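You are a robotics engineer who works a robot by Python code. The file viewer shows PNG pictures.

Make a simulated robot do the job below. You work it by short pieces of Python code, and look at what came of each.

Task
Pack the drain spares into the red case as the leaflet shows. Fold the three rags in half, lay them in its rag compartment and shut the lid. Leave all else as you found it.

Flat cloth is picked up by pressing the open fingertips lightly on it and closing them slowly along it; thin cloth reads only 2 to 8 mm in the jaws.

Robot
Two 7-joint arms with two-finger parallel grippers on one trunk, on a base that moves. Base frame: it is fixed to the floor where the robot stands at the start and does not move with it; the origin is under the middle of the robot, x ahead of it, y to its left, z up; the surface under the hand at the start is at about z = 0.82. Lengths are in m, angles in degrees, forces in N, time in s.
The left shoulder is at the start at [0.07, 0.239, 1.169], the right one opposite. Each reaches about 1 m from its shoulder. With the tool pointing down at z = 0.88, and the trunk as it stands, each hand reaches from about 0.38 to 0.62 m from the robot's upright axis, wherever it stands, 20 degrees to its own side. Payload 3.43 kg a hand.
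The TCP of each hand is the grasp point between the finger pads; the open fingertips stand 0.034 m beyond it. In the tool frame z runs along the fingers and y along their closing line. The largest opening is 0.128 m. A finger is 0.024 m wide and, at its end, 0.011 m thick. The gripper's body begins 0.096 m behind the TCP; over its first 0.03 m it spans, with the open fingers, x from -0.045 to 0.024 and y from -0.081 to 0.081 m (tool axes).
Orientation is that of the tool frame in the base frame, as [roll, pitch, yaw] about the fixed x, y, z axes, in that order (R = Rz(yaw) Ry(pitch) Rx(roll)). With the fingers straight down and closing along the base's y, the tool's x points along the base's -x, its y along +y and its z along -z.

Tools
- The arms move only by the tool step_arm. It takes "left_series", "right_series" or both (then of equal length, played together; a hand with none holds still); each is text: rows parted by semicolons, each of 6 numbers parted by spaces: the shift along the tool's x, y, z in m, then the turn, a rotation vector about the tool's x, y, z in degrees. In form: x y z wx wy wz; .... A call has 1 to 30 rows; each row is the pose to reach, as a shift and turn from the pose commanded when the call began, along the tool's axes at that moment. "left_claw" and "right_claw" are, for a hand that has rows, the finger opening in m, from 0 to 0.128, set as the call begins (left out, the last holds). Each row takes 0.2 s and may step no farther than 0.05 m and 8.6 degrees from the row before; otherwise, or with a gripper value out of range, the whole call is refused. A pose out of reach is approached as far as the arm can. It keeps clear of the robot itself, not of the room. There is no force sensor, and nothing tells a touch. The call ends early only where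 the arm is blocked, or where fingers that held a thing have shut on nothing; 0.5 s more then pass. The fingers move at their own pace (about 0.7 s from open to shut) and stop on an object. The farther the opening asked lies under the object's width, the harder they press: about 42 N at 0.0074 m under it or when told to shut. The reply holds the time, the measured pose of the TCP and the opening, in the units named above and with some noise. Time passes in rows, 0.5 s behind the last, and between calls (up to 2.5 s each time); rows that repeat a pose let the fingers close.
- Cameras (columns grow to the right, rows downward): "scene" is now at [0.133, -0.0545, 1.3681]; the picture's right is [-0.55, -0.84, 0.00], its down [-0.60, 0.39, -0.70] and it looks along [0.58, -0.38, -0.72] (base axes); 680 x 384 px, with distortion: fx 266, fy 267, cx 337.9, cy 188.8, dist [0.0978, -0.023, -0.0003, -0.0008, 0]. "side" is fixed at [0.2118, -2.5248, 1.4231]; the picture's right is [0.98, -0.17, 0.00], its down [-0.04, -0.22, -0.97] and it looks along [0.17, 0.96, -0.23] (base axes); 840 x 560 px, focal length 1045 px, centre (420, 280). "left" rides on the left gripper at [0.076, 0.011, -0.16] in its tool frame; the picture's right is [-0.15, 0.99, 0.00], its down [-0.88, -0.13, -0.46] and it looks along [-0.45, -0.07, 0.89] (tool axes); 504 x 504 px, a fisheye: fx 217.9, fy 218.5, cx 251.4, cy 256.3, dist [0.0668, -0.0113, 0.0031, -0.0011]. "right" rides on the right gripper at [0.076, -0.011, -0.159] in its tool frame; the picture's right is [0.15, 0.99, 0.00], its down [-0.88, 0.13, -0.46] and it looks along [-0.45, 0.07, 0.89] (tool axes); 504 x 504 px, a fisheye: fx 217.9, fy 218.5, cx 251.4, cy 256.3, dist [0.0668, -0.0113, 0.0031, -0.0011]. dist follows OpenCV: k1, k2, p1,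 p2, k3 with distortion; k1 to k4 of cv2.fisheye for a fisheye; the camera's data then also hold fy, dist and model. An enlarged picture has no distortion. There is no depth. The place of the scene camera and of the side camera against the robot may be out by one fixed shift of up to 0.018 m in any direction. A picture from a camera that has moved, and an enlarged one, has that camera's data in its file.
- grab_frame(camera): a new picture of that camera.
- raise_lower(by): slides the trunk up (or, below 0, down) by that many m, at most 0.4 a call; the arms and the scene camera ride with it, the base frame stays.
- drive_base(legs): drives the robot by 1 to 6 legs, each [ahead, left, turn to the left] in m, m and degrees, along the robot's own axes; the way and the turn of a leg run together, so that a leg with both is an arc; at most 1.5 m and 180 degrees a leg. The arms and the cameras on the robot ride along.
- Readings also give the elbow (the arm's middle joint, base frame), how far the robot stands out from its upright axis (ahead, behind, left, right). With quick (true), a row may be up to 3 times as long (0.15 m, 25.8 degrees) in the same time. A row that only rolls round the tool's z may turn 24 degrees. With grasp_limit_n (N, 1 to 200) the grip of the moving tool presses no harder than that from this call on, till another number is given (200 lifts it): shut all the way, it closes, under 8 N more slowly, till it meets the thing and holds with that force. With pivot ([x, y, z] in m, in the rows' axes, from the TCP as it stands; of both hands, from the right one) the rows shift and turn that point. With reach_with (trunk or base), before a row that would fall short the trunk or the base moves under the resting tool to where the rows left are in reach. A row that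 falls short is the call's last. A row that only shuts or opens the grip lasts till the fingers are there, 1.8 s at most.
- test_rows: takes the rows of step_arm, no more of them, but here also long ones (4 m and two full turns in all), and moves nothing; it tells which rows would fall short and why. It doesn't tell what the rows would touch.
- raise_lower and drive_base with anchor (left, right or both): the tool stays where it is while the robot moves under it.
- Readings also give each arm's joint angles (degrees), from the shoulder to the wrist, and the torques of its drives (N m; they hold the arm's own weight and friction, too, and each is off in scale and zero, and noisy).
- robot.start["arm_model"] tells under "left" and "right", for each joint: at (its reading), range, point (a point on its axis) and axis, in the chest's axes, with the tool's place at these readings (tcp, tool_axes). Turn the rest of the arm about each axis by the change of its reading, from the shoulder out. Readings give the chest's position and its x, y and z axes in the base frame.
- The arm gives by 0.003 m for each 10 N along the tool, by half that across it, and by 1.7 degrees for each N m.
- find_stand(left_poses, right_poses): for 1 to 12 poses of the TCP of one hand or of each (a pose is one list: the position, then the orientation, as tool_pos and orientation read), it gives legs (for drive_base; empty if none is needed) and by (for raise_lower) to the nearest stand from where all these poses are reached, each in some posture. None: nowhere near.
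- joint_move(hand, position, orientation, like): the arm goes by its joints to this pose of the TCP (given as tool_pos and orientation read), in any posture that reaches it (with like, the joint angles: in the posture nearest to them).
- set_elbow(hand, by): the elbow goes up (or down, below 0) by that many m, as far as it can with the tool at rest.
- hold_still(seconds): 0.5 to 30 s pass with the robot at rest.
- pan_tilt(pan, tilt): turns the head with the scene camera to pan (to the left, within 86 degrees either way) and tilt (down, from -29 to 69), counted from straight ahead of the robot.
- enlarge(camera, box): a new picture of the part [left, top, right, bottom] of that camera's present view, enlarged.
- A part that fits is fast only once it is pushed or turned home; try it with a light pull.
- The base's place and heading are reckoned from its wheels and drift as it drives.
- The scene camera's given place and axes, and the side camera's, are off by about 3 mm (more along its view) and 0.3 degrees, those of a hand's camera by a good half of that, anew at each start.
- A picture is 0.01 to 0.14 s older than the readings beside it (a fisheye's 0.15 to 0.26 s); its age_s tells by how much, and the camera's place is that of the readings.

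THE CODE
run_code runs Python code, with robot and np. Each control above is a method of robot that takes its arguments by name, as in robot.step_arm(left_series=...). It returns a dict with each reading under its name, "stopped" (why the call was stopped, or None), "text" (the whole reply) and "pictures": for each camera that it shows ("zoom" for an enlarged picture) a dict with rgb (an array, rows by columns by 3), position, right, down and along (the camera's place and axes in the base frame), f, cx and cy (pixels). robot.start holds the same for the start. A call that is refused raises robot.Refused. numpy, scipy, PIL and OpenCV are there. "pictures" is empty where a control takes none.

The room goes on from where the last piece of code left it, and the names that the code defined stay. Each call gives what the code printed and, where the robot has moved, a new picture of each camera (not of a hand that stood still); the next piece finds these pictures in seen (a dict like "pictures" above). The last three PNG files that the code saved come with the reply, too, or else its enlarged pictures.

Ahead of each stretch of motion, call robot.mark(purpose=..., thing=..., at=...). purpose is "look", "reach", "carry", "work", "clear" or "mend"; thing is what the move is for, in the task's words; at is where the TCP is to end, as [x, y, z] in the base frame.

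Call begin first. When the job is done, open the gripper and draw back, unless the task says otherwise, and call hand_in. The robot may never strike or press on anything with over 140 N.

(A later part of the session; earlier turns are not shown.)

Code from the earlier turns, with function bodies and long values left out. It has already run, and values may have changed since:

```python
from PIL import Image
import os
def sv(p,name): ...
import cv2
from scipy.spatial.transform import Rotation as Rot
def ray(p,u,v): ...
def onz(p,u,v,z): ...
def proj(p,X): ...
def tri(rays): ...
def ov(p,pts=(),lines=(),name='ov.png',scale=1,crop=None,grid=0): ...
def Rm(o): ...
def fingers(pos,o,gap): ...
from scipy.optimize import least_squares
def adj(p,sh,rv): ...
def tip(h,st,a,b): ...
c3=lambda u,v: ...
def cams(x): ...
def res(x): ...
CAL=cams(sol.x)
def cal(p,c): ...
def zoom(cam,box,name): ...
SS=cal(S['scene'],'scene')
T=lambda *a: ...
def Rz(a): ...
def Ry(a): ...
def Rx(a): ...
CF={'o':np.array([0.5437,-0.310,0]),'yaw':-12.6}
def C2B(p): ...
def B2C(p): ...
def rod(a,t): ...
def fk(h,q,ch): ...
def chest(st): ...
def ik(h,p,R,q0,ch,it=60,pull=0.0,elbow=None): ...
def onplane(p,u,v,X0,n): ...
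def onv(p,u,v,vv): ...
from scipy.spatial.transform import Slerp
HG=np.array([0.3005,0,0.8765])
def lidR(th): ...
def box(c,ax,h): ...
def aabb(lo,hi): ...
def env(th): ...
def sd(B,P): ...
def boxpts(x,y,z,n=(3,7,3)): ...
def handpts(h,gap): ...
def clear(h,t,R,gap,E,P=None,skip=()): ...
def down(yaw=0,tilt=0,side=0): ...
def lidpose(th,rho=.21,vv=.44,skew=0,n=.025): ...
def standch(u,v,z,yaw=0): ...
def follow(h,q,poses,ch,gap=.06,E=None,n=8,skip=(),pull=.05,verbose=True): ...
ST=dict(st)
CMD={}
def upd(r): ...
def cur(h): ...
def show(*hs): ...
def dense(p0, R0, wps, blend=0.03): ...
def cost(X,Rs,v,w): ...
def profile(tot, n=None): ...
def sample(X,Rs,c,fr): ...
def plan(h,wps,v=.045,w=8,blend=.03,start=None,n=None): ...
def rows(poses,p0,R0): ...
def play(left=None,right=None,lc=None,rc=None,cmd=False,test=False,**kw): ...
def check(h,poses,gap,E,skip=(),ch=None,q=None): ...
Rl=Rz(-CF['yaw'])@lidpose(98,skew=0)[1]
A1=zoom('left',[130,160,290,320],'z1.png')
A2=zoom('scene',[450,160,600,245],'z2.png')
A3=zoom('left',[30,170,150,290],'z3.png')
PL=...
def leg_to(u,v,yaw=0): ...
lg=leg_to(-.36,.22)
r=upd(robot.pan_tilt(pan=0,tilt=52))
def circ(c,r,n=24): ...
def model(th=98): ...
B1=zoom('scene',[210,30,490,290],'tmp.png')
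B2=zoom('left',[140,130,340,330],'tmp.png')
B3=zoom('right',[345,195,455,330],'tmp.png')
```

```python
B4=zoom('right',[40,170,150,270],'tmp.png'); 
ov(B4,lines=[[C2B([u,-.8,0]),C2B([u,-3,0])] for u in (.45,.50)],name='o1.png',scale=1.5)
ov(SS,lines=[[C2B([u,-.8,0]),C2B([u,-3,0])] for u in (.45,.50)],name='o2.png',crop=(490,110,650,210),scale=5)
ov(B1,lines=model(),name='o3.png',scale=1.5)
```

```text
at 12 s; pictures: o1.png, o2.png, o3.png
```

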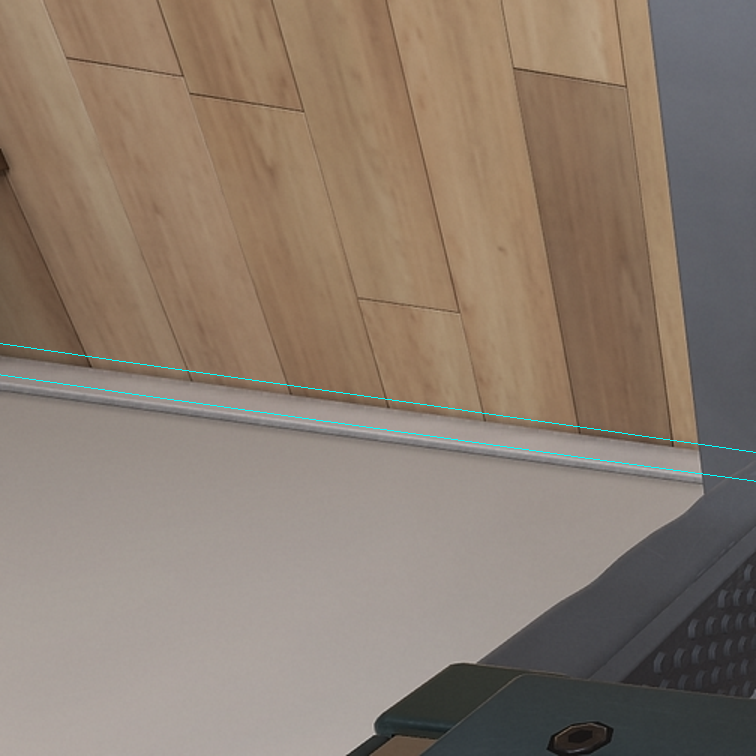

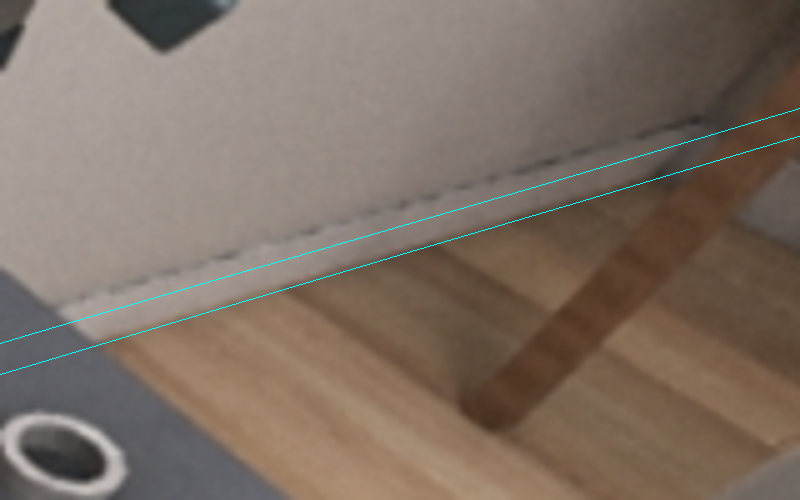

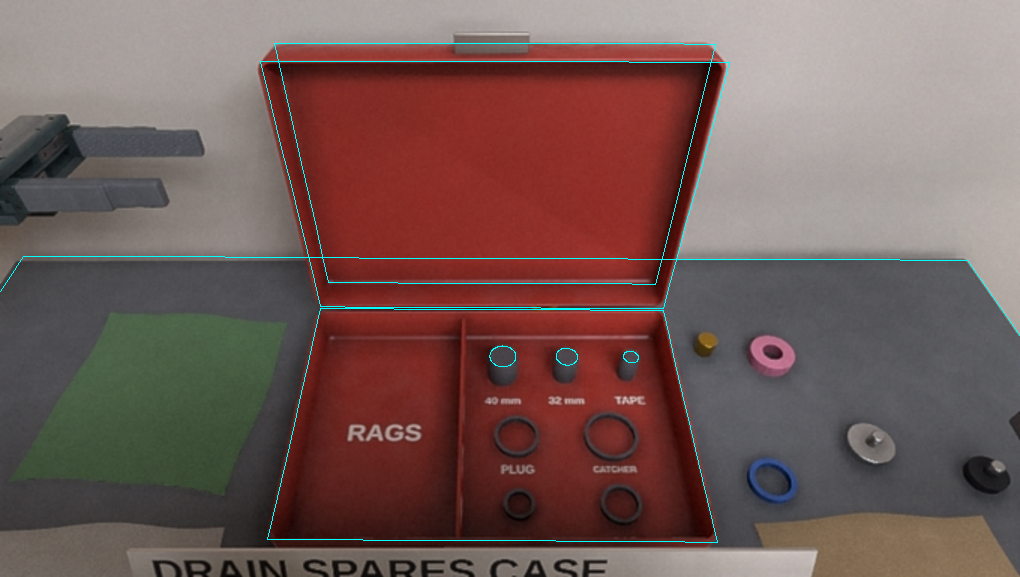

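```python
_env=env
def env(th):
    E=_env(th); E['wall']=aabb([.465,-2,0],[.6,2,2]); return E
RHO=.225
def lp(th,vv=.437,n=.0245): return lidpose(th,rho=RHO,vv=vv,n=n)
app=plan('left',[(lp(98,.50)[0],lp(98)[1]),lp(98)],v=.03,blend=.025)
sk=[('fing','lidtop'),('fing','lidL')]
q1=check('left',app,.085,env(98))
ths=np.linspace(98,20,20)
q2=check('left',[lp(t) for t in ths],.055,[env(t) for t in ths],skip=sk,q=q1)
def swivel(h,q,dz,ch):
    p,R,P,A=fk(h,q,ch); z0=P[3][2]; q=np.array(q,float)
    for i in range(300):
        t,Rt,P,A=fk(h,q,ch)
        if abs(P[3][2]-z0-dz)<.004: break
        J=np.vstack([np.cross(A,t-P).T,0.3*A.T]); n=np.linalg.svd(J)[2][-1]
        g=np.r_[np.cross(A[:3],P[3]-P[:3])[:,2],np.zeros(4)]@n
        q,e=ik(h,p,R,q+np.sign(g*(z0+dz-P[3][2]))*n*1.0,ch)
    return q
q1b=swivel('left',q1,.1,chest(ST)); print(q1b)
q2=check('left',[lp(t) for t in ths],.055,[env(t) for t in ths],skip=sk,q=q1b)
```

```text
left 7 rows; ikerr 0.000 q [ 51  30 -25  57 128 -88 109] elb [0.02 0.66 1.06] [(0.017, ('fing', 'lidL'), 4), (0.017, ('fing', 'lidtop'), 4), (0.0231, ('body', 'wall'), 4), (0.0493, ('fing', 'wall'), 4)]
left 20 rows; ikerr 0.000 q [  4  31   3 103 121 -86  37] elb [-0.23  0.68  0.91] [(0.0231, ('body', 'wall'), 0), (0.0232, ('upper', 'table'), 19), (0.0302, ('fore', 'table'), 19), (0.054, ('fore', 'wall'), 0)]
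[ 66.0415  41.2325 -69.3631  57.2493 164.     -76.6929  91.8692]
left 20 rows; ikerr 0.000 q [  4  32   1 103 122 -85  36] elb [-0.23  0.69  0.91] [(0.0231, ('body', 'wall'), 0), (0.0283, ('upper', 'table'), 19), (0.0353, ('fore', 'table'), 19), (0.054, ('fore', 'wall'), 0)]
at 12 s; pictures: none, as the robot has not moved
```

```python
def lp(th,back=0,n=.0245,dg=0,rho=None):
    p,R=lidpose(th,rho=rho or RHO,vv=.435,n=n); R=R@Ry(-dg)
    return p-R[:,2]*back,R
for dg in (-15,0,15,25):
  for the in (20,28):
    print('dg',dg,'the',the, 'z tool',B2C(CF['o']+lp(98,dg=dg)[1][:,2]))
    app=plan('left',[lp(98,.065,dg=dg),lp(98,dg=dg)],v=.03,blend=.025)
    q1=check('left',app,.085,env(98))
    ths=np.linspace(98,the,20)
    q2=check('left',[lp(t,dg=dg) for t in ths],.055,[env(t) for t in ths],skip=sk,q=q1)
PR=plan('right',[(C2B([.3,0,1.05]),down()),(C2B([.371,.344,1.0]),down(0,10)),(C2B([.371,.344,.857]),down(0,10))])
check('right',PR,.07,env(28),skip=[('fing','table')])
```

```text
dg -15 the 20 z tool [ 0.036  -0.9659  0.2563]
left 7 rows; ikerr 0.000 q [ 46  24 -13  55 131 -90 107] elb [0.01 0.63 1.02] [(0.017, ('fing', 'lidL'), 4), (0.017, ('fing', 'lidtop'), 4), (0.0267, ('body', 'wall'), 6), (0.0496, ('fing', 'wall'), 6)]
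left 20 rows; ikerr 0.000 q [ 13  30  -5  92 128 -98  32] elb [-0.18  0.67  0.91] [(0.0267, ('body', 'wall'), 0), (0.0319, ('upper', 'table'), 18), (0.0389, ('fore', 'table'), 18), (0.0499, ('body', 'table'), 19)]
dg -15 the 28 z tool [ 0.036  -0.9659  0.2563]
left 7 rows; ikerr 0.000 q [ 46  24 -13  55 131 -90 107] elb [0.01 0.63 1.02] [(0.017, ('fing', 'lidL'), 4), (0.017, ('fing', 'lidtop'), 4), (0.0267, ('body', 'wall'), 6), (0.0496, ('fing', 'wall'), 6)]
left 20 rows; ikerr 0.000 q [ 15  29  -3  92 129 -98  43] elb [-0.17  0.67  0.92] [(0.0267, ('body', 'wall'), 0), (0.0332, ('upper', 'table'), 19), (0.0402, ('fore', 'table'), 19), (0.0506, ('fing', 'lidF'), 0)]
dg 0 the 20 z tool [-0. -1.  0.]
left 7 rows; ikerr 0.000 q [ 51  30 -25  57 128 -88 109] elb [0.02 0.66 1.06] [(0.017, ('fing', 'lidL'), 4), (0.017, ('fing', 'lidtop'), 4), (0.0231, ('body', 'wall'), 4), (0.0493, ('fing', 'wall'), 4)]
left 20 rows; ikerr 0.000 q [  4  31   3 103 120 -86  37] elb [-0.23  0.68  0.9 ] [(0.0227, ('upper', 'table'), 19), (0.0231, ('body', 'wall'), 0), (0.0297, ('fore', 'table'), 19), (0.054, ('fore', 'wall'), 0)]
dg 0 the 28 z tool [-0. -1.  0.]
left 7 rows; ikerr 0.000 q [ 51  30 -25  57 128 -88 109] elb [0.02 0.66 1.06] [(0.017, ('fing', 'lidL'), 4), (0.017, ('fing', 'lidtop'), 4), (0.0231, ('body', 'wall'), 4), (0.0493, ('fing', 'wall'), 4)]
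left 20 rows; ikerr 0.000 q [  8  31   2 104 121 -85  49] elb [-0.21  0.68  0.91] [(0.0231, ('body', 'wall'), 0), (0.0298, ('upper', 'table'), 19), (0.0368, ('fore', 'table'), 19), (0.054, ('fore', 'wall'), 0)]
dg 15 the 20 z tool [-0.036  -0.9659 -0.2563]
left 7 rows; ikerr 0.000 q [ 58  34 -36  60 124 -88 113] elb [0.03 0.69 1.1 ] [(0.0166, ('body', 'wall'), 4), (0.017, ('fing', 'lidL'), 4), (0.017, ('fing', 'lidtop'), 4), (0.0445, ('fore', 'wall'), 4)]
left 20 rows; ikerr 0.000 q [ -4  34   5 114 113 -69  42] elb [-0.29  0.7   0.91] [(0.0177, ('body', 'wall'), 0), (0.0396, ('upper', 'table'), 19), (0.0455, ('fore', 'wall'), 0), (0.0466, ('fore', 'table'), 19)]
dg 15 the 28 z tool [-0.036  -0.9659 -0.2563]
left 7 rows; ikerr 0.000 q [ 58  34 -36  60 124 -88 113] elb [0.03 0.69 1.1 ] [(0.0166, ('body', 'wall'), 4), (0.017, ('fing', 'lidL'), 4), (0.017, ('fing', 'lidtop'), 4), (0.0445, ('fore', 'wall'), 4)]
left 20 rows; ikerr 0.000 q [  0  38   2 115 113 -68  54] elb [-0.26  0.72  0.93] [(0.0177, ('body', 'wall'), 0), (0.0455, ('fore', 'wall'), 0), (0.0484, ('wrist', 'wall'), 0), (0.0489, ('upper', 'table'), 19)]
dg 25 the 20 z tool [-0.0588 -0.9063 -0.4185]
left 7 rows; ikerr 0.000 q [ 64  36 -44  61 120 -88 115] elb [0.04 0.69 1.13] [(0.0126, ('body', 'wall'), 4), (0.017, ('fing', 'lidL'), 4), (0.017, ('fing', 'lidtop'), 4), (0.0384, ('fore', 'wall'), 4)]
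left 20 rows; ikerr 0.000 q [-10  44  -1 122 110 -49  44] elb [-0.31  0.75  0.96] [(0.0143, ('body', 'wall'), 0), (0.0402, ('fore', 'wall'), 0), (0.043, ('wrist', 'wall'), 0), (0.0525, ('fing', 'lidF'), 0)]
dg 25 the 28 z tool [-0.0588 -0.9063 -0.4185]
left 7 rows; ikerr 0.000 q [ 64  36 -44  61 120 -88 115] elb [0.04 0.69 1.13] [(0.0126, ('body', 'wall'), 4), (0.017, ('fing', 'lidL'), 4), (0.017, ('fing', 'lidtop'), 4), (0.0384, ('fore', 'wall'), 4)]
left 20 rows; ikerr 0.000 q [ -4  49  -5 123 109 -47  58] elb [-0.28  0.78  0.99] [(0.0143, ('body', 'wall'), 0), (0.0402, ('fore', 'wall'), 0), (0.043, ('wrist', 'wall'), 0), (0.0525, ('fing', 'lidF'), 0)]
right 21 rows; ikerr 0.000 q [  77  -12 -100   41 -102   70 -124] elb [0.11 0.1  1.17] [(0.0234, ('fing', 'lidB'), 20), (0.0234, ('fing', 'lidtop'), 20), (0.0255, ('body', 'lidtop'), 20), (0.0258, ('body', 'lidL'), 20)]
at 12 s; pictures: none, as the robot has not moved
```

```python
DG=10; RHO=.215
robot.mark(purpose='reach',thing='lid of the red case',at=list(map(float,lp(98,dg=DG)[0])))
app=plan('left',[lp(98,.07,dg=DG),lp(98,dg=DG)],v=.03,blend=.025)
check('left',app,.085,env(98))
r=play(left=app); show('left')
B=zoom('left',[130,130,370,370],'tmp.png'); ov(B,lines=model(),name='o1.png',scale=1.5)
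```

```text
left 7 rows; ikerr 0.000 q [ 55  33 -32  59 125 -88 110] elb [0.03 0.68 1.08] [(0.017, ('fing', 'lidL'), 4), (0.017, ('fing', 'lidtop'), 4), (0.0201, ('body', 'wall'), 4), (0.0477, ('fing', 'wall'), 4)]
left C [0.3548 0.435  1.086 ] ori [141.0, -77.4, -64.3] gap 0.0855 q [ 58  37 -43  60 134 -84 107] elb [0.022 0.698 1.101] t 14.9
at 15 s; pictures: scene, left, side, tmp.png, o1.png
```

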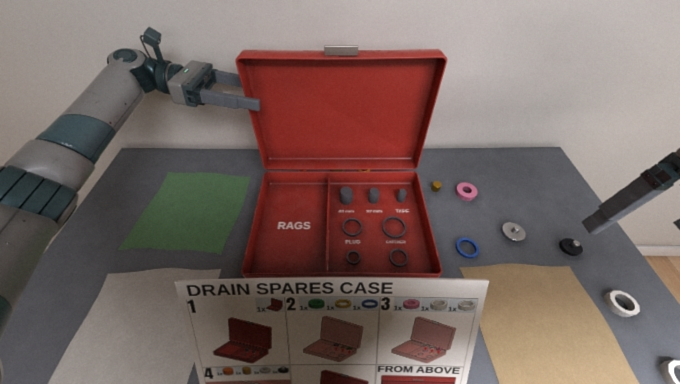

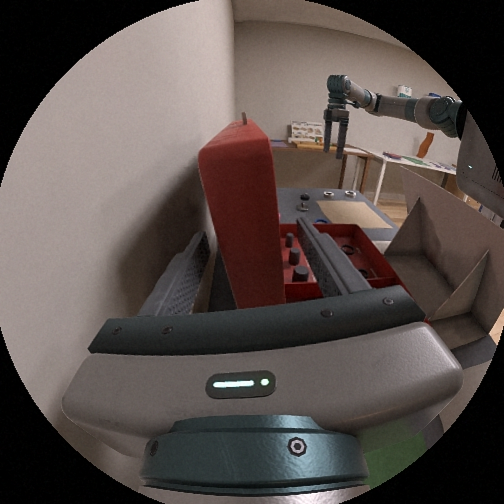

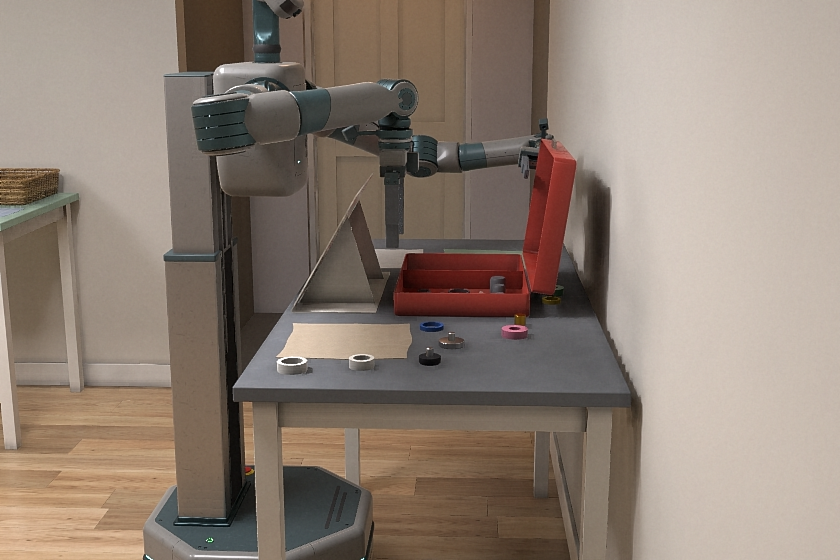

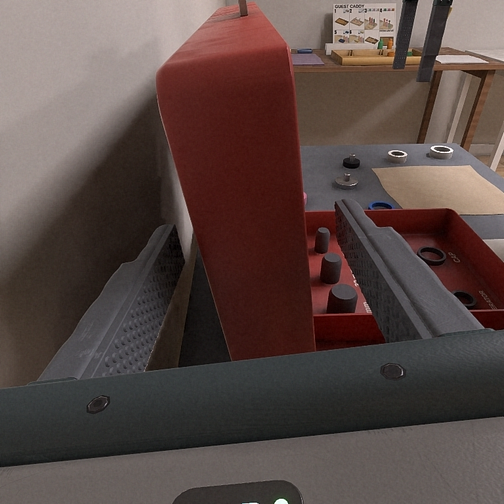

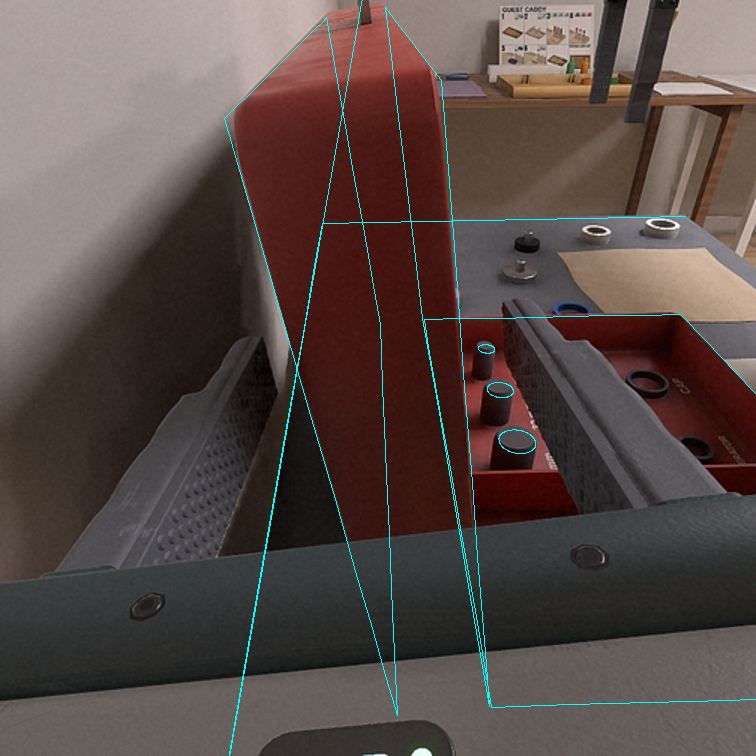

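```python
def arc(t0,t1,step=5):
    fr=profile(abs(t1-t0)/step); return [lp(t0+(t1-t0)*f,dg=DG) for f in fr]
robot.mark(purpose='work',thing='lid of the red case (lower it to free the spares behind it)',at=list(map(float,lp(22,dg=DG)[0])))
r=play(left=[lp(98,dg=DG)]+arc(98,50),lc=0.055,cmd=True); show('left'); print(ST['left_joint torques'])
B=zoom('scene',[210,30,490,290],'tmp.png'); ov(B,lines=model(50),name='o1.png',scale=1.5)
```

```text
left C [0.1808 0.4357 1.0571] ori [-101.9, -48.8, -177.1] gap 0.0556 q [ 24  53 -24 105 132 -60  68] elb [-0.158  0.793  1.038] t 18.5
[12.81, 11.76, 6.85, 4.92, 0.84, 0.54, 0.03]
at 19 s; pictures: scene, left, side, tmp.png, o1.png
```

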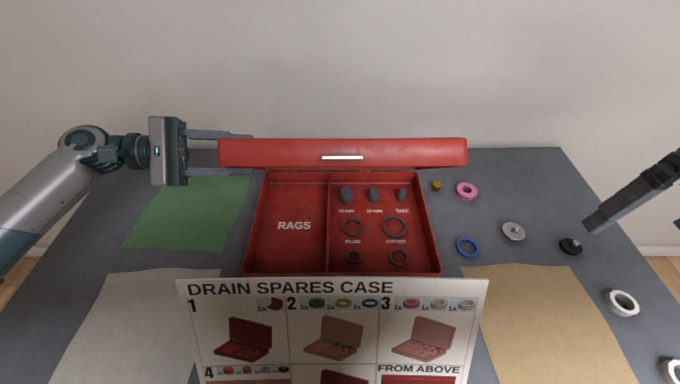

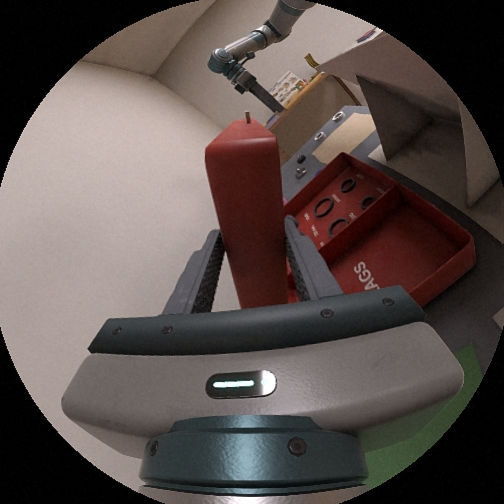

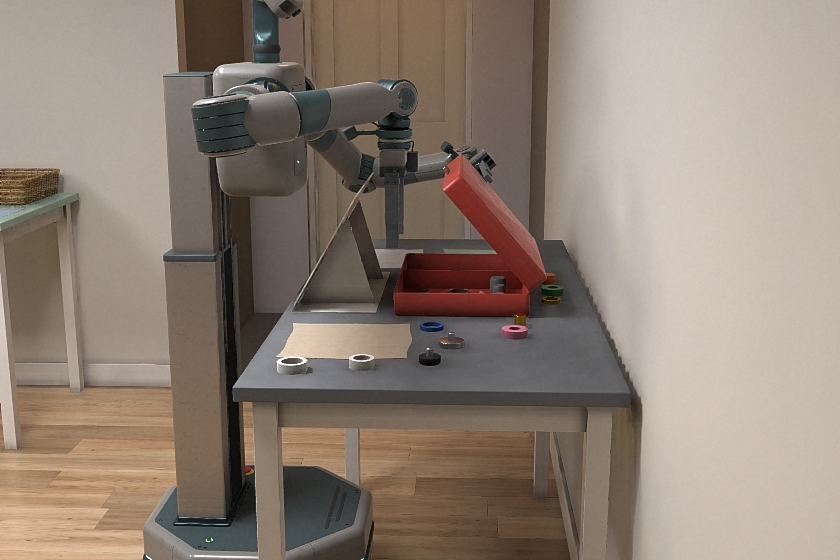

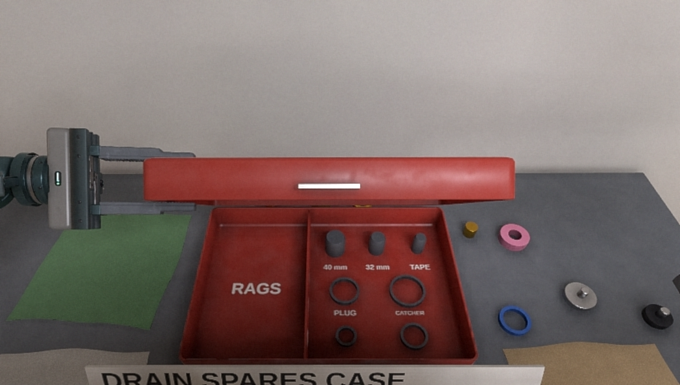

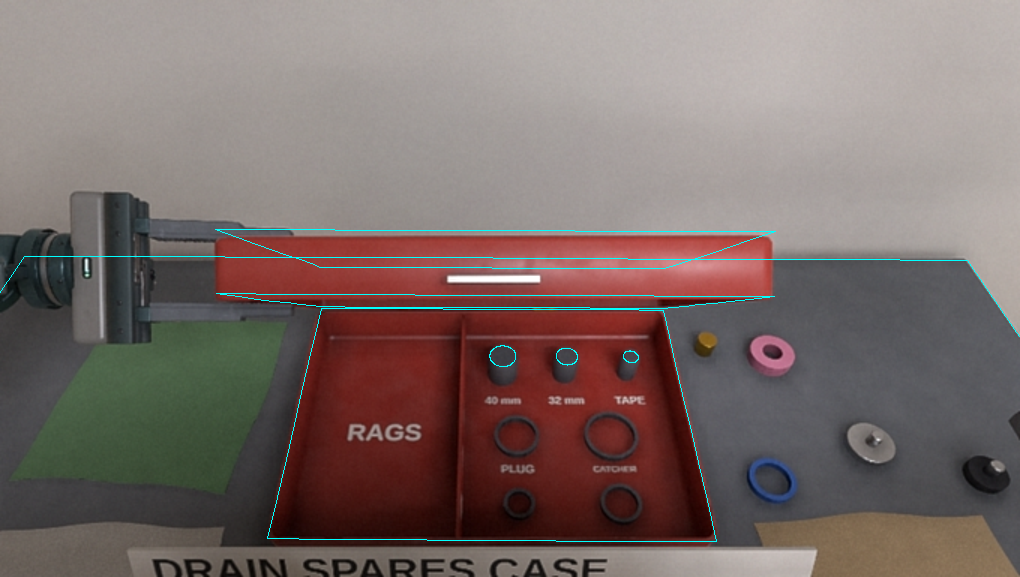

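```python
PLf=arc(50,20)
PR=plan('right',[(C2B([.30,-.06,1.06]),down(0,3)),(C2B([.36,.20,1.02]),down(0,7)),(C2B([.365,.335,.95]),down(0,8))],blend=.1)
Es=[env(max(20,50-5*i)) for i in range(len(PR))]
check('right',PR,.08,Es); check('left',PLf,.055,env(20),skip=['lidtop','lidL','lidF','lidB'])
play(left=PLf,right=PR,test=True)
robot.mark(purpose='reach',thing='orange cap behind the case (left hand holds the lid down)',at=list(map(float,C2B([.371,.344,.857]))))
CMD['right']=cur('right')
r=play(left=PLf,right=PR,rc=0.075,cmd=True); show()
S6=zoom('right',[170,170,330,330],'z1.png')
S6s=zoom('side',[520,255,580,315],'z2.png')
S6c=zoom('scene',[260,120,420,200],'z3.png')
```

```text
right 19 rows; ikerr 0.000 q [  85   -7  -97   50  -97   78 -121] elb [0.13 0.07 1.23] [(0.0387, ('fing', 'lidB'), 18), (0.0387, ('fing', 'lidtop'), 18), (0.0594, ('fing', 'lidL'), 18), (0.0688, ('body', 'wall'), 18)]
left 8 rows; ikerr 0.000 q [  0  39  -2 109 121 -69  36] elb [-0.26  0.72  0.93] [(0.0521, ('upper', 'table'), 7), (0.0539, ('fing', 'wL'), 7), (0.0591, ('fore', 'table'), 7), (0.0656, ('body', 'table'), 7)]
every row is in reach
left C [0.1068 0.4361 0.9726] ori [-93.5, -19.6, 178.2] gap 0.0559 q [  1  48 -11 110 130 -59  28] elb [-0.259  0.769  0.978] t 23.7
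right C [0.3636 0.3348 0.9508] ori [-179.8, 8.0, 167.2] gap 0.0748 q [  78   -7  -79   53 -114   88 -121] elb [0.124 0.062 1.186] t 23.7
at 24 s; pictures: scene, right, left, side, z1.png, z2.png, z3.png
```

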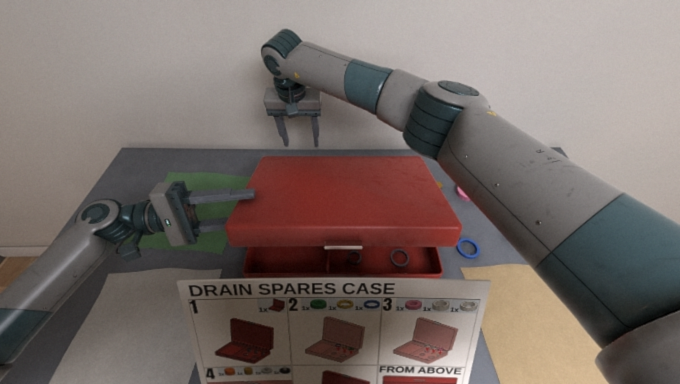

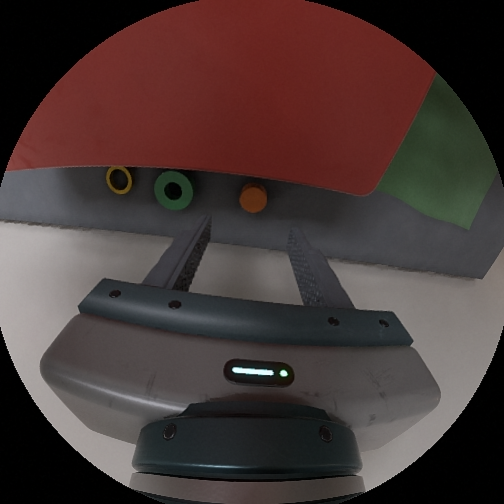

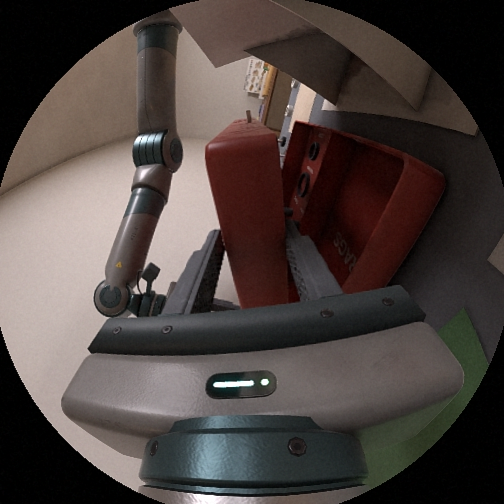

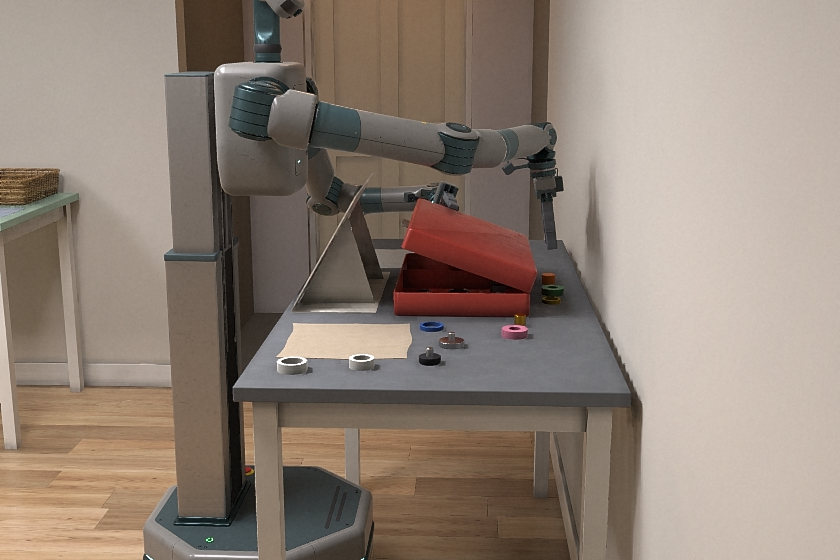

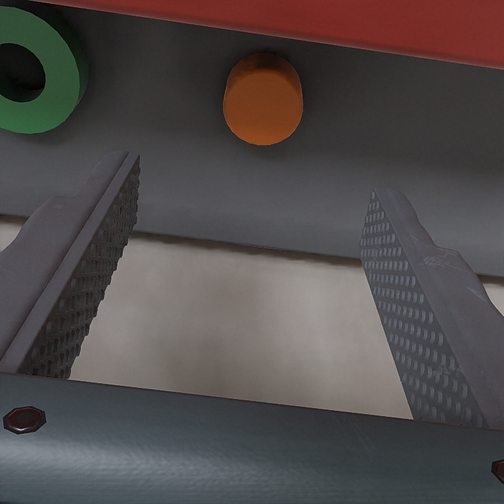

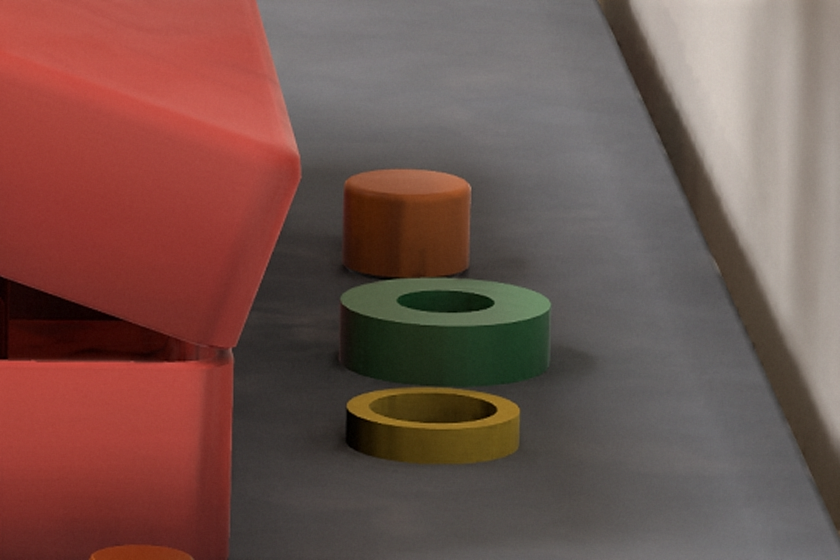

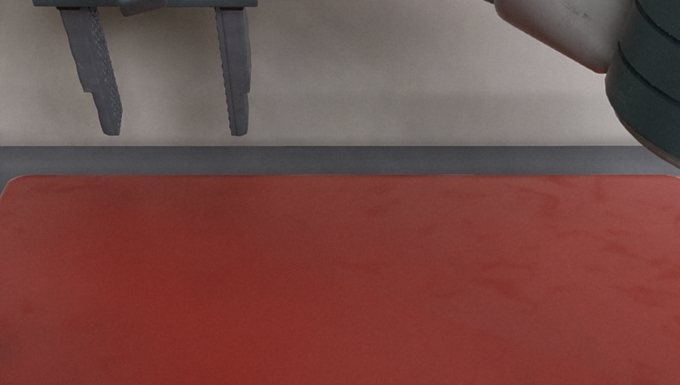

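```python
from scipy.ndimage import map_coordinates, gaussian_filter
HC={'left':np.zeros(6),'right':np.zeros(6)}
def cal(p,c):
    if c in ('left','right'):
        q=dict(p); q['raw']=p; q['tp'],q['tR']=cur(c); q['hand']=c
        return recal(q)
    return adj(p,*CAL[c])
def recal(q):
    x=HC[q['hand']]; o=adj(q['raw'],q['tR']@x[:3],q['tR']@x[3:])
    for k in ('raw','tp','tR','hand'): o[k]=q[k]
    return o
def samp(p,X,sig=0.7):
    if 'sm' not in p: p['sm']=gaussian_filter(p['rgb'].astype(float),(sig,sig,0))
    uv=proj(p,X); return np.stack([map_coordinates(p['sm'][...,k],[uv[:,1],uv[:,0]],order=1,mode='nearest') for k in range(3)],1)
def rect(p,c,half=.04,n=400):
    g=np.linspace(half,-half,n); U,V=np.meshgrid(g,g,indexing='ij')
    X=C2B(np.c_[c[0]+U.ravel(),c[1]+V.ravel(),np.full(n*n,c[2])])
    uv=proj(p,X).astype(np.float32).reshape(n,n,2)
    return cv2.remap(p['rgb'],uv[...,0],uv[...,1],cv2.INTER_CUBIC)
def fitc(p,c,r,win=.002,ang=(0,360),fixr=False,it=3):
    c=np.array(c,float); A=np.radians(np.linspace(*ang,72,endpoint=False))
    for k in range(it):
        rr=np.linspace(r-win,r+win,41); pts=[];W=[]
        for a in A:
            X=C2B(np.c_[c[0]+rr*np.cos(a),c[1]+rr*np.sin(a),np.full(41,c[2])]); I=samp(p,X)
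            g=np.linalg.norm(gaussian_filter(np.gradient(I,axis=0),(1.5,0)),axis=1); j=g[2:-2].argmax()+2
            pts.append([c[0]+rr[j]*np.cos(a),c[1]+rr[j]*np.sin(a)]); W.append(g[j])
        pts=np.array(pts);W=np.sqrt(np.array(W)/np.max(W))
        s=least_squares(lambda x:W*(np.linalg.norm(pts-x[:2],axis=1)-(r if fixr else x[2])),[c[0],c[1],r],loss='cauchy',f_scale=.0002,x_scale=.001)
        c[:2]=s.x[:2]; r=r if fixr else s.x[2]; win=max(win*.6,.0008)
    return c,r,float(np.median(abs(s.fun)))
def sheet(items,name='sheet.png',n=380):
    # items: (picture, centre, [radii], half)
    ims=[]
    for p,c,rs,half in items:
        im=rect(p,c,half,n).astype(float); im=np.clip(im*min(2.5,200/np.percentile(im,99)),0,255).astype(np.uint8); im=np.ascontiguousarray(im)
        m=(n-1)/2
        for r in rs:
            for a in np.linspace(0,2*np.pi,40,endpoint=False): cv2.circle(im,(int(round(m+r/half*m*np.cos(a))),int(round(m+r/half*m*np.sin(a)))),1,(0,255,255),-1)
        cv2.drawMarker(im,(int(m),int(m)),(0,255,255),cv2.MARKER_CROSS,9); ims.append(im)
    while len(ims)%3 and len(ims)>3: ims.append(np.zeros_like(ims[0]))
    Image.fromarray(np.vstack([np.hstack(ims[i:i+3]) for i in range(0,len(ims),3)])).save(name)
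def look(h,c,half=.05):
    p0=robot.grab_frame(camera=h)['pictures'][h]
    uv=proj(p0,circ(c,half)); lo=uv.min(0);hi=uv.max(0); m=(lo+hi)/2; s=max((hi-lo).max()/2,20)
    H,W=p0['rgb'].shape[:2]
    r=robot.enlarge(camera=h,box=[int(max(0,m[0]-s)),int(max(0,m[1]-s)),int(min(W,m[0]+s)),int(min(H,m[1]+s))]); upd(r)
    return cal(r['pictures']['zoom'],h)
P_o=look('right',[.365,.34,.845],.035); P_g=look('right',[.367,.228,.835],.04); P_y=look('right',[.356,.14,.83],.04)
print('cap',B2C(T((S6,(263,105)),(S6s,(407,182)))[0]))
sc=lambda X:np.linalg.norm(C2B(X)-S6s['position'])/S6s['f']
print('sizes',126*sc([.365,.34,.84]),84*sc([.365,.34,.84]),211*sc([.367,.228,.83]),97*sc([.367,.228,.83]),59*sc([.367,.228,.83]),174*sc([.356,.14,.83]),128*sc([.356,.14,.83]),35*sc([.356,.14,.83]))
co=fitc(P_o,B2C(onz(S6,263,105,.843)),.017); cg=fitc(P_g,[.367,.228,.836],.027,.005); cy=fitc(P_y,[.356,.14,.829],.022,.005)
print(co,cg,cy)
sheet([(P_o,co[0],[co[1]],.035),(P_g,cg[0],[cg[1]],.035),(P_y,cy[0],[cy[1]],.035)])
```

```text
cap [0.3627 0.3358 0.8413]
sizes 0.034122908286252585 0.022748605524168387 0.05484097017313039 0.025211251690965157 0.015334678863576744 0.04368795565909063 0.032138266231974716 0.008787807172805586
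(array([0.3608, 0.3347, 0.843 ]), np.float64(0.016580277193314896), 6.230319533381861e-05) (array([0.3641, 0.2302, 0.836 ]), np.float64(0.02666109243410928), 4.7044241663321996e-05) (array([0.3548, 0.1422, 0.829 ]), np.float64(0.018510272400415632), 0.0002524723011006902)
at 24 s; pictures: sheet.png
```

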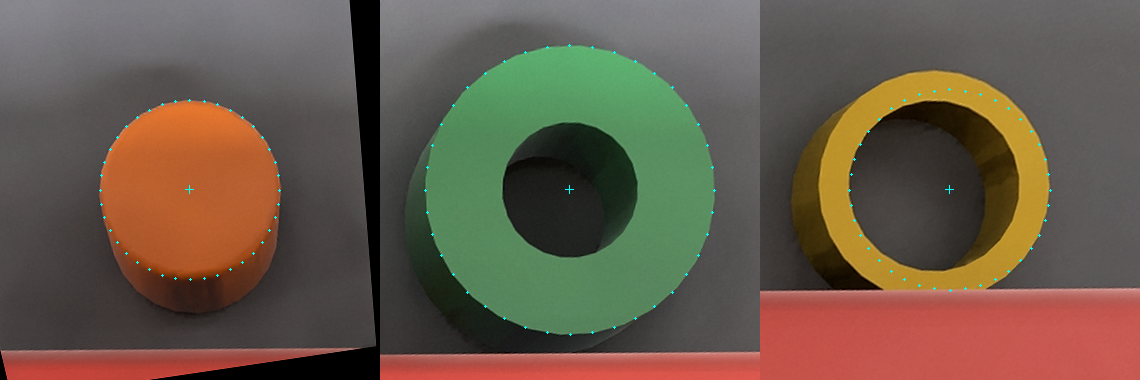

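```python
def fingerlines(h):
    p,R=cur(h); g=ST[h+'_finger_gap']; L=[]
    for s in (1,-1):
        L.append([p+R@np.array([a,s*g/2,z]) for a,z in ((.012,-.05),(.012,.034),(-.012,.034),(-.012,-.05))])
    return L
p,R=cur('right'); g=ST['right_finger_gap']
pf=robot.grab_frame(camera='right')['pictures']['right']
FT=[]
for i,s in enumerate((-1,1)):
    uv=proj(pf,p+R@[0,s*g/2,.02])[0]
    z=zoom('right',[int(uv[0]-42),int(uv[1]-42),int(uv[0]+42),int(uv[1]+42)],'tmp.png'); FT.append(z)
    z2_=dict(z); z2_['rgb']=np.clip(z['rgb']*1.8,0,255).astype(np.uint8)
    ov(z2_,lines=fingerlines('right'),name='o%d.png'%i,scale=1.8)
os.remove('tmp.png')
print(R.T@(pf['position']-p),R.T@pf['along'])
```

```text
[ 0.0755 -0.011  -0.1599] [-0.4502  0.0672  0.8904]
at 24 s; pictures: o0.png, o1.png
```

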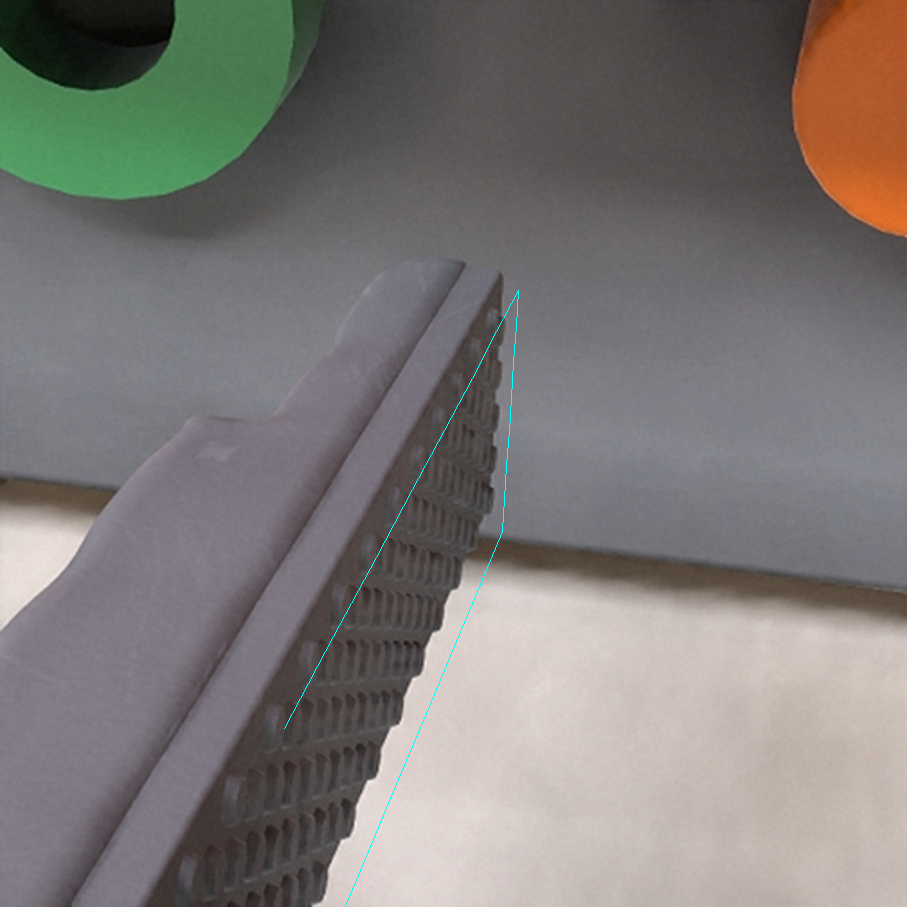

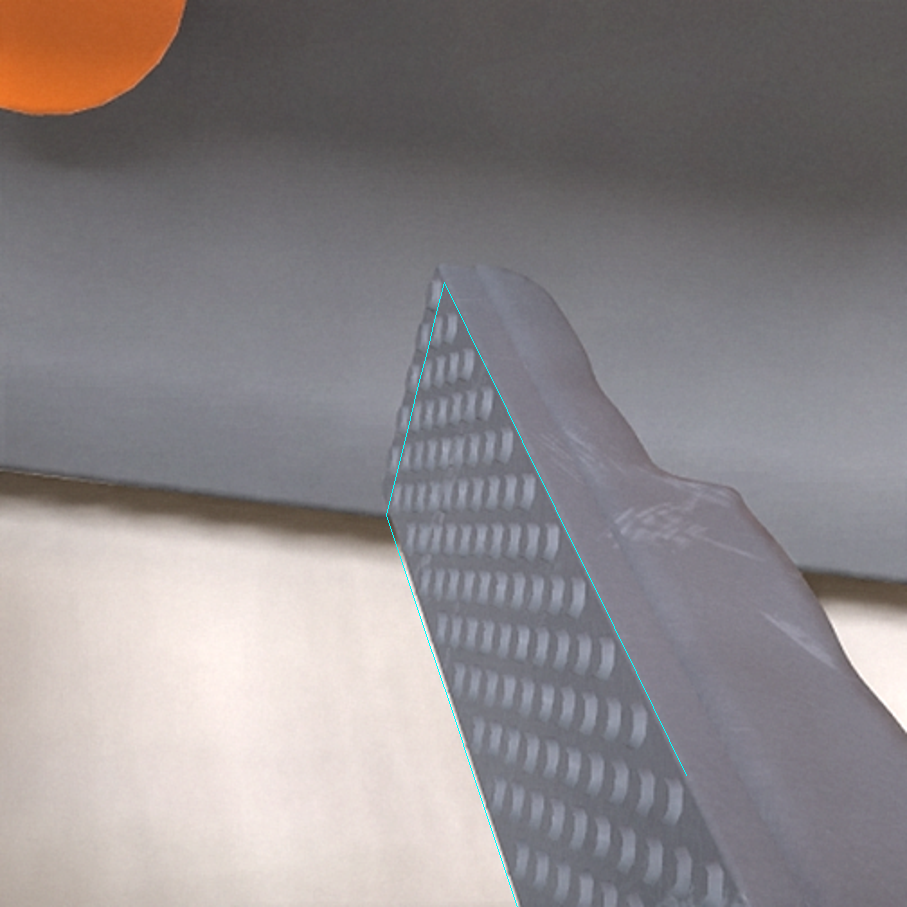

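```python
def fitHC(h,obs):
    def f(x):
        HC[h]=x; out=[]
        for z,uv,X in obs:
            out+=list((proj(recal(z),z['tp']+z['tR']@np.array(X))[0]-uv)/2.0)
        return np.r_[out,x/np.array([.0015]*3+[.002]*3)]
    s=least_squares(f,np.zeros(6),x_scale=.001); HC[h]=s.x; print(s.x,np.round(s.fun,1))
g2=g/2+.0005
OBS_R=[(FT[0],np.array((502,270))/1.8,(.012,-g2,.034)),(FT[1],np.array((439,263))/1.8,(.012,g2,.034)),(FT[1],np.array((384,499))/1.8,(-.012,g2,.034))]
fitHC('right',OBS_R)
P_o,P_g,P_y=map(recal,(P_o,P_g,P_y))
co=fitc(P_o,[.361,.335,.841],.017); cg=fitc(P_g,[.364,.23,.835],.027); cy=fitc(P_y,[.3555,.145,.828],.0215,.0015); print(co,cg,cy)
def at(u,v,ztip,R): return (C2B([u,v,ztip])-0.034*R[:,2],R)
def up(P,dz,du=0,dv=0): return (P[0]+Rz(CF['yaw'])@np.array([du,dv,dz]),P[1])
def do(h,poses,claw=None,**kw):
    return play(**{h:poses,('lc' if h=='left' else 'rc'):claw},**kw)
def grip(h,claw,n=1,**kw):
    return do(h,[CMD[h]]*n,claw,cmd=True,**kw)
G=at(co[0][0],co[0][1],.826,down(0,8))
PR=plan('right',[up(G,.04,-.002),G],v=.03); check('right',PR,.06,env(19),skip=['table'])
r=do('right',PR,.056); show('right')
r=grip('right',0.0,grasp_limit_n=20); show('right')
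zoom('side',[520,245,580,305],'z2.png'); zoom('right',[200,180,300,280],'z1.png');
```

```text
[-0.0014  0.001  -0.0004 -0.0004 -0.0005  0.    ] [ 0.1  0.1  0.3  0.3 -0.3 -0.2 -0.9  0.7 -0.2 -0.2 -0.2  0. ]
(array([0.3632, 0.3359, 0.841 ]), np.float64(0.016756324067794613), 5.972501756604512e-05) (array([0.3662, 0.2308, 0.835 ]), np.float64(0.026824462832676643), 3.142399117677115e-05) (array([0.3575, 0.1453, 0.828 ]), np.float64(0.021356802379532063), 3.2661522817456284e-05)
right 5 rows; ikerr 0.000 q [  75   -8  -93   46 -107   75 -122] elb [0.12 0.08 1.16] [(0.0204, ('fing', 'lidB'), 4), (0.0204, ('fing', 'lidtop'), 4), (0.0267, ('body', 'lidtop'), 4), (0.0268, ('body', 'lidB'), 4)]
right C [0.3586 0.3361 0.8595] ori [179.8, 7.8, 167.6] gap 0.0557 q [  71   -8  -83   47 -117   80 -124] elb [0.109 0.074 1.14 ] t 25.1
right C [0.3584 0.3358 0.86  ] ori [179.8, 7.9, 167.6] gap 0.0323 q [  71   -8  -83   47 -117   80 -124] elb [0.109 0.074 1.14 ] t 27.3
at 27 s; pictures: scene, right, side, z2.png, z1.png
```

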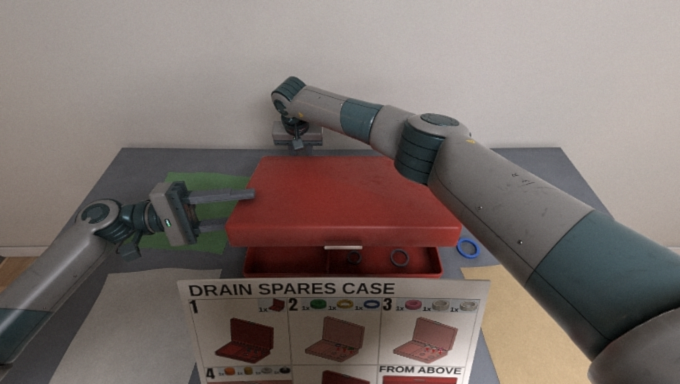

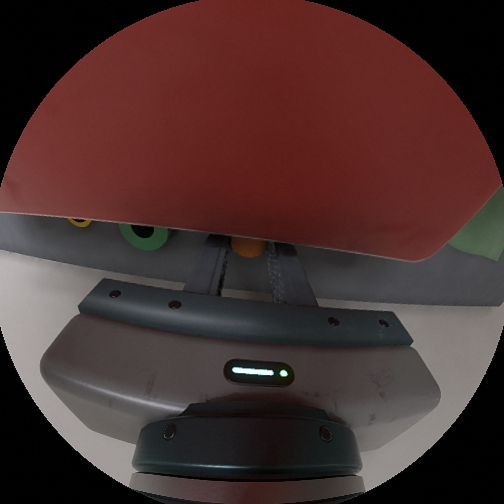

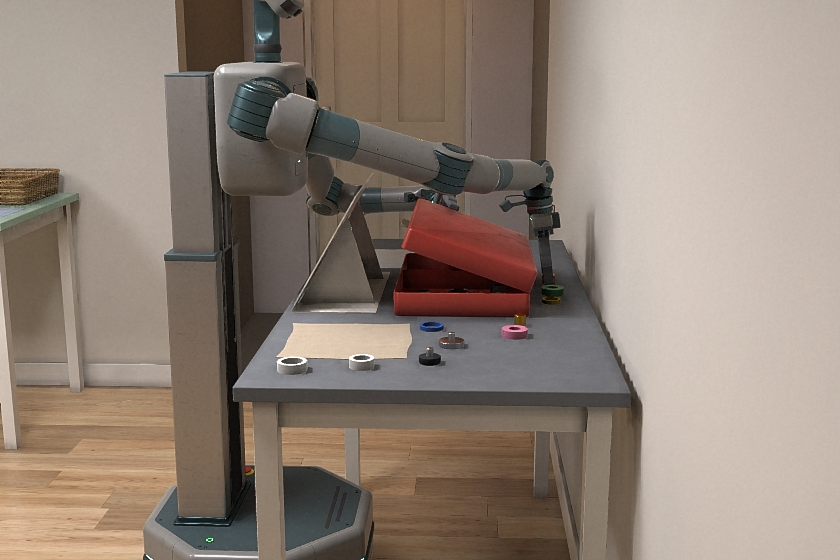

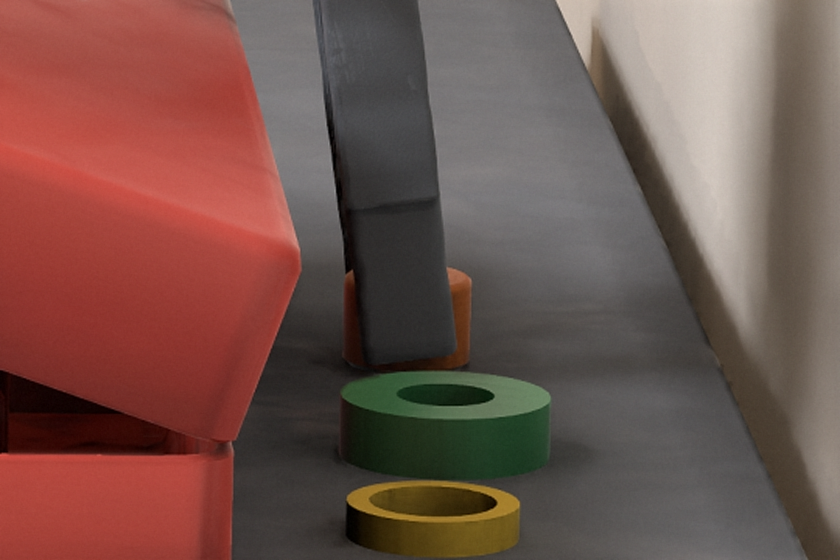

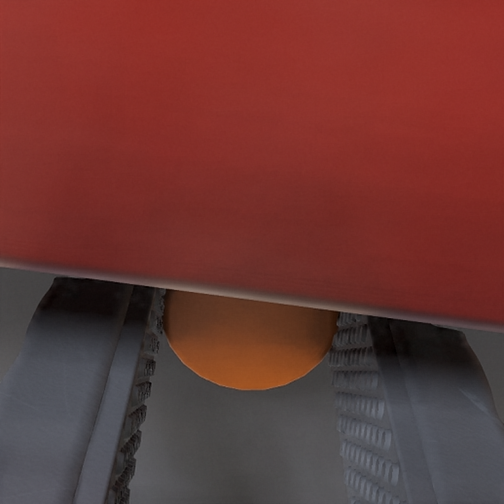

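```python
D=at(.36,-.135,.8265,down(0,8)); 
robot.mark(purpose='carry',thing='orange cap, out from behind the lid to beside the case',at=list(map(float,D[0])))
PR=plan('right',[up(G,.06),up(D,.06),D],blend=.045); check('right',PR,.034,env(19),skip=['table'])
r=do('right',PR,cmd=True); show('right')
robot.mark(purpose='clear',thing='orange cap',at=list(map(float,up(D,.05)[0])))
r=grip('right',.062)
Pcap=look('right',[.36,-.135,.841],.035)
GY=at(cy[0][0],cy[0][1],.8215,down())
robot.mark(purpose='reach',thing='yellow washer behind the case',at=list(map(float,GY[0])))
PR=plan('right',[up(D,.07),up(GY,.075,.004,-.03),up(GY,.035)],blend=.04); check('right',PR,.062,env(19),skip=['table'])
r=do('right',PR); show('right')
P_y2=look('right',cy[0],.035); cy2=fitc(P_y2,cy[0],cy[1],.0015,ang=(-80,80)); ccap=fitc(Pcap,[.36,-.135,.841],.0168); print(cy2,ccap)
sheet([(P_y2,cy2[0],[cy2[1]],.035),(Pcap,ccap[0],[ccap[1]],.035)])
```

```text
right 14 rows; ikerr 0.000 q [  77   43  -96   76 -100   67 -145] elb [ 0.04 -0.29  1.19] [(0.0242, ('fing', 'lidB'), 0), (0.0242, ('fing', 'lidtop'), 0), (0.0274, ('fing', 'lidR'), 7), (0.0485, ('fing', 'wB'), 0)]
right C [ 0.3566 -0.1362  0.86  ] ori [179.8, 8.0, 167.6] gap 0.0323 q [  67   43  -77   76 -110   76 -147] elb [ 0.023 -0.291  1.147] t 30.5
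right 10 rows; ikerr 0.000 q [  80   15  -94   65  -96   79 -128] elb [ 0.13 -0.09  1.19] [(0.0288, ('fing', 'lidB'), 9), (0.0288, ('fing', 'lidtop'), 9), (0.0294, ('fing', 'lidR'), 3), (0.0465, ('fing', 'wB'), 9)]
right C [0.3584 0.1454 0.8908] ori [179.9, 0.0, 167.2] gap 0.0624 q [  72   14  -79   66 -108   88 -129] elb [ 0.116 -0.096  1.148] t 34.3
(array([0.3568, 0.1456, 0.828 ]), np.float64(0.02114990514848437), 3.3455101079226604e-05) (array([ 0.3622, -0.135 ,  0.841 ]), np.float64(0.016660557599902637), 4.8376944728153494e-05)
at 34 s; pictures: scene, right, side, sheet.png
```

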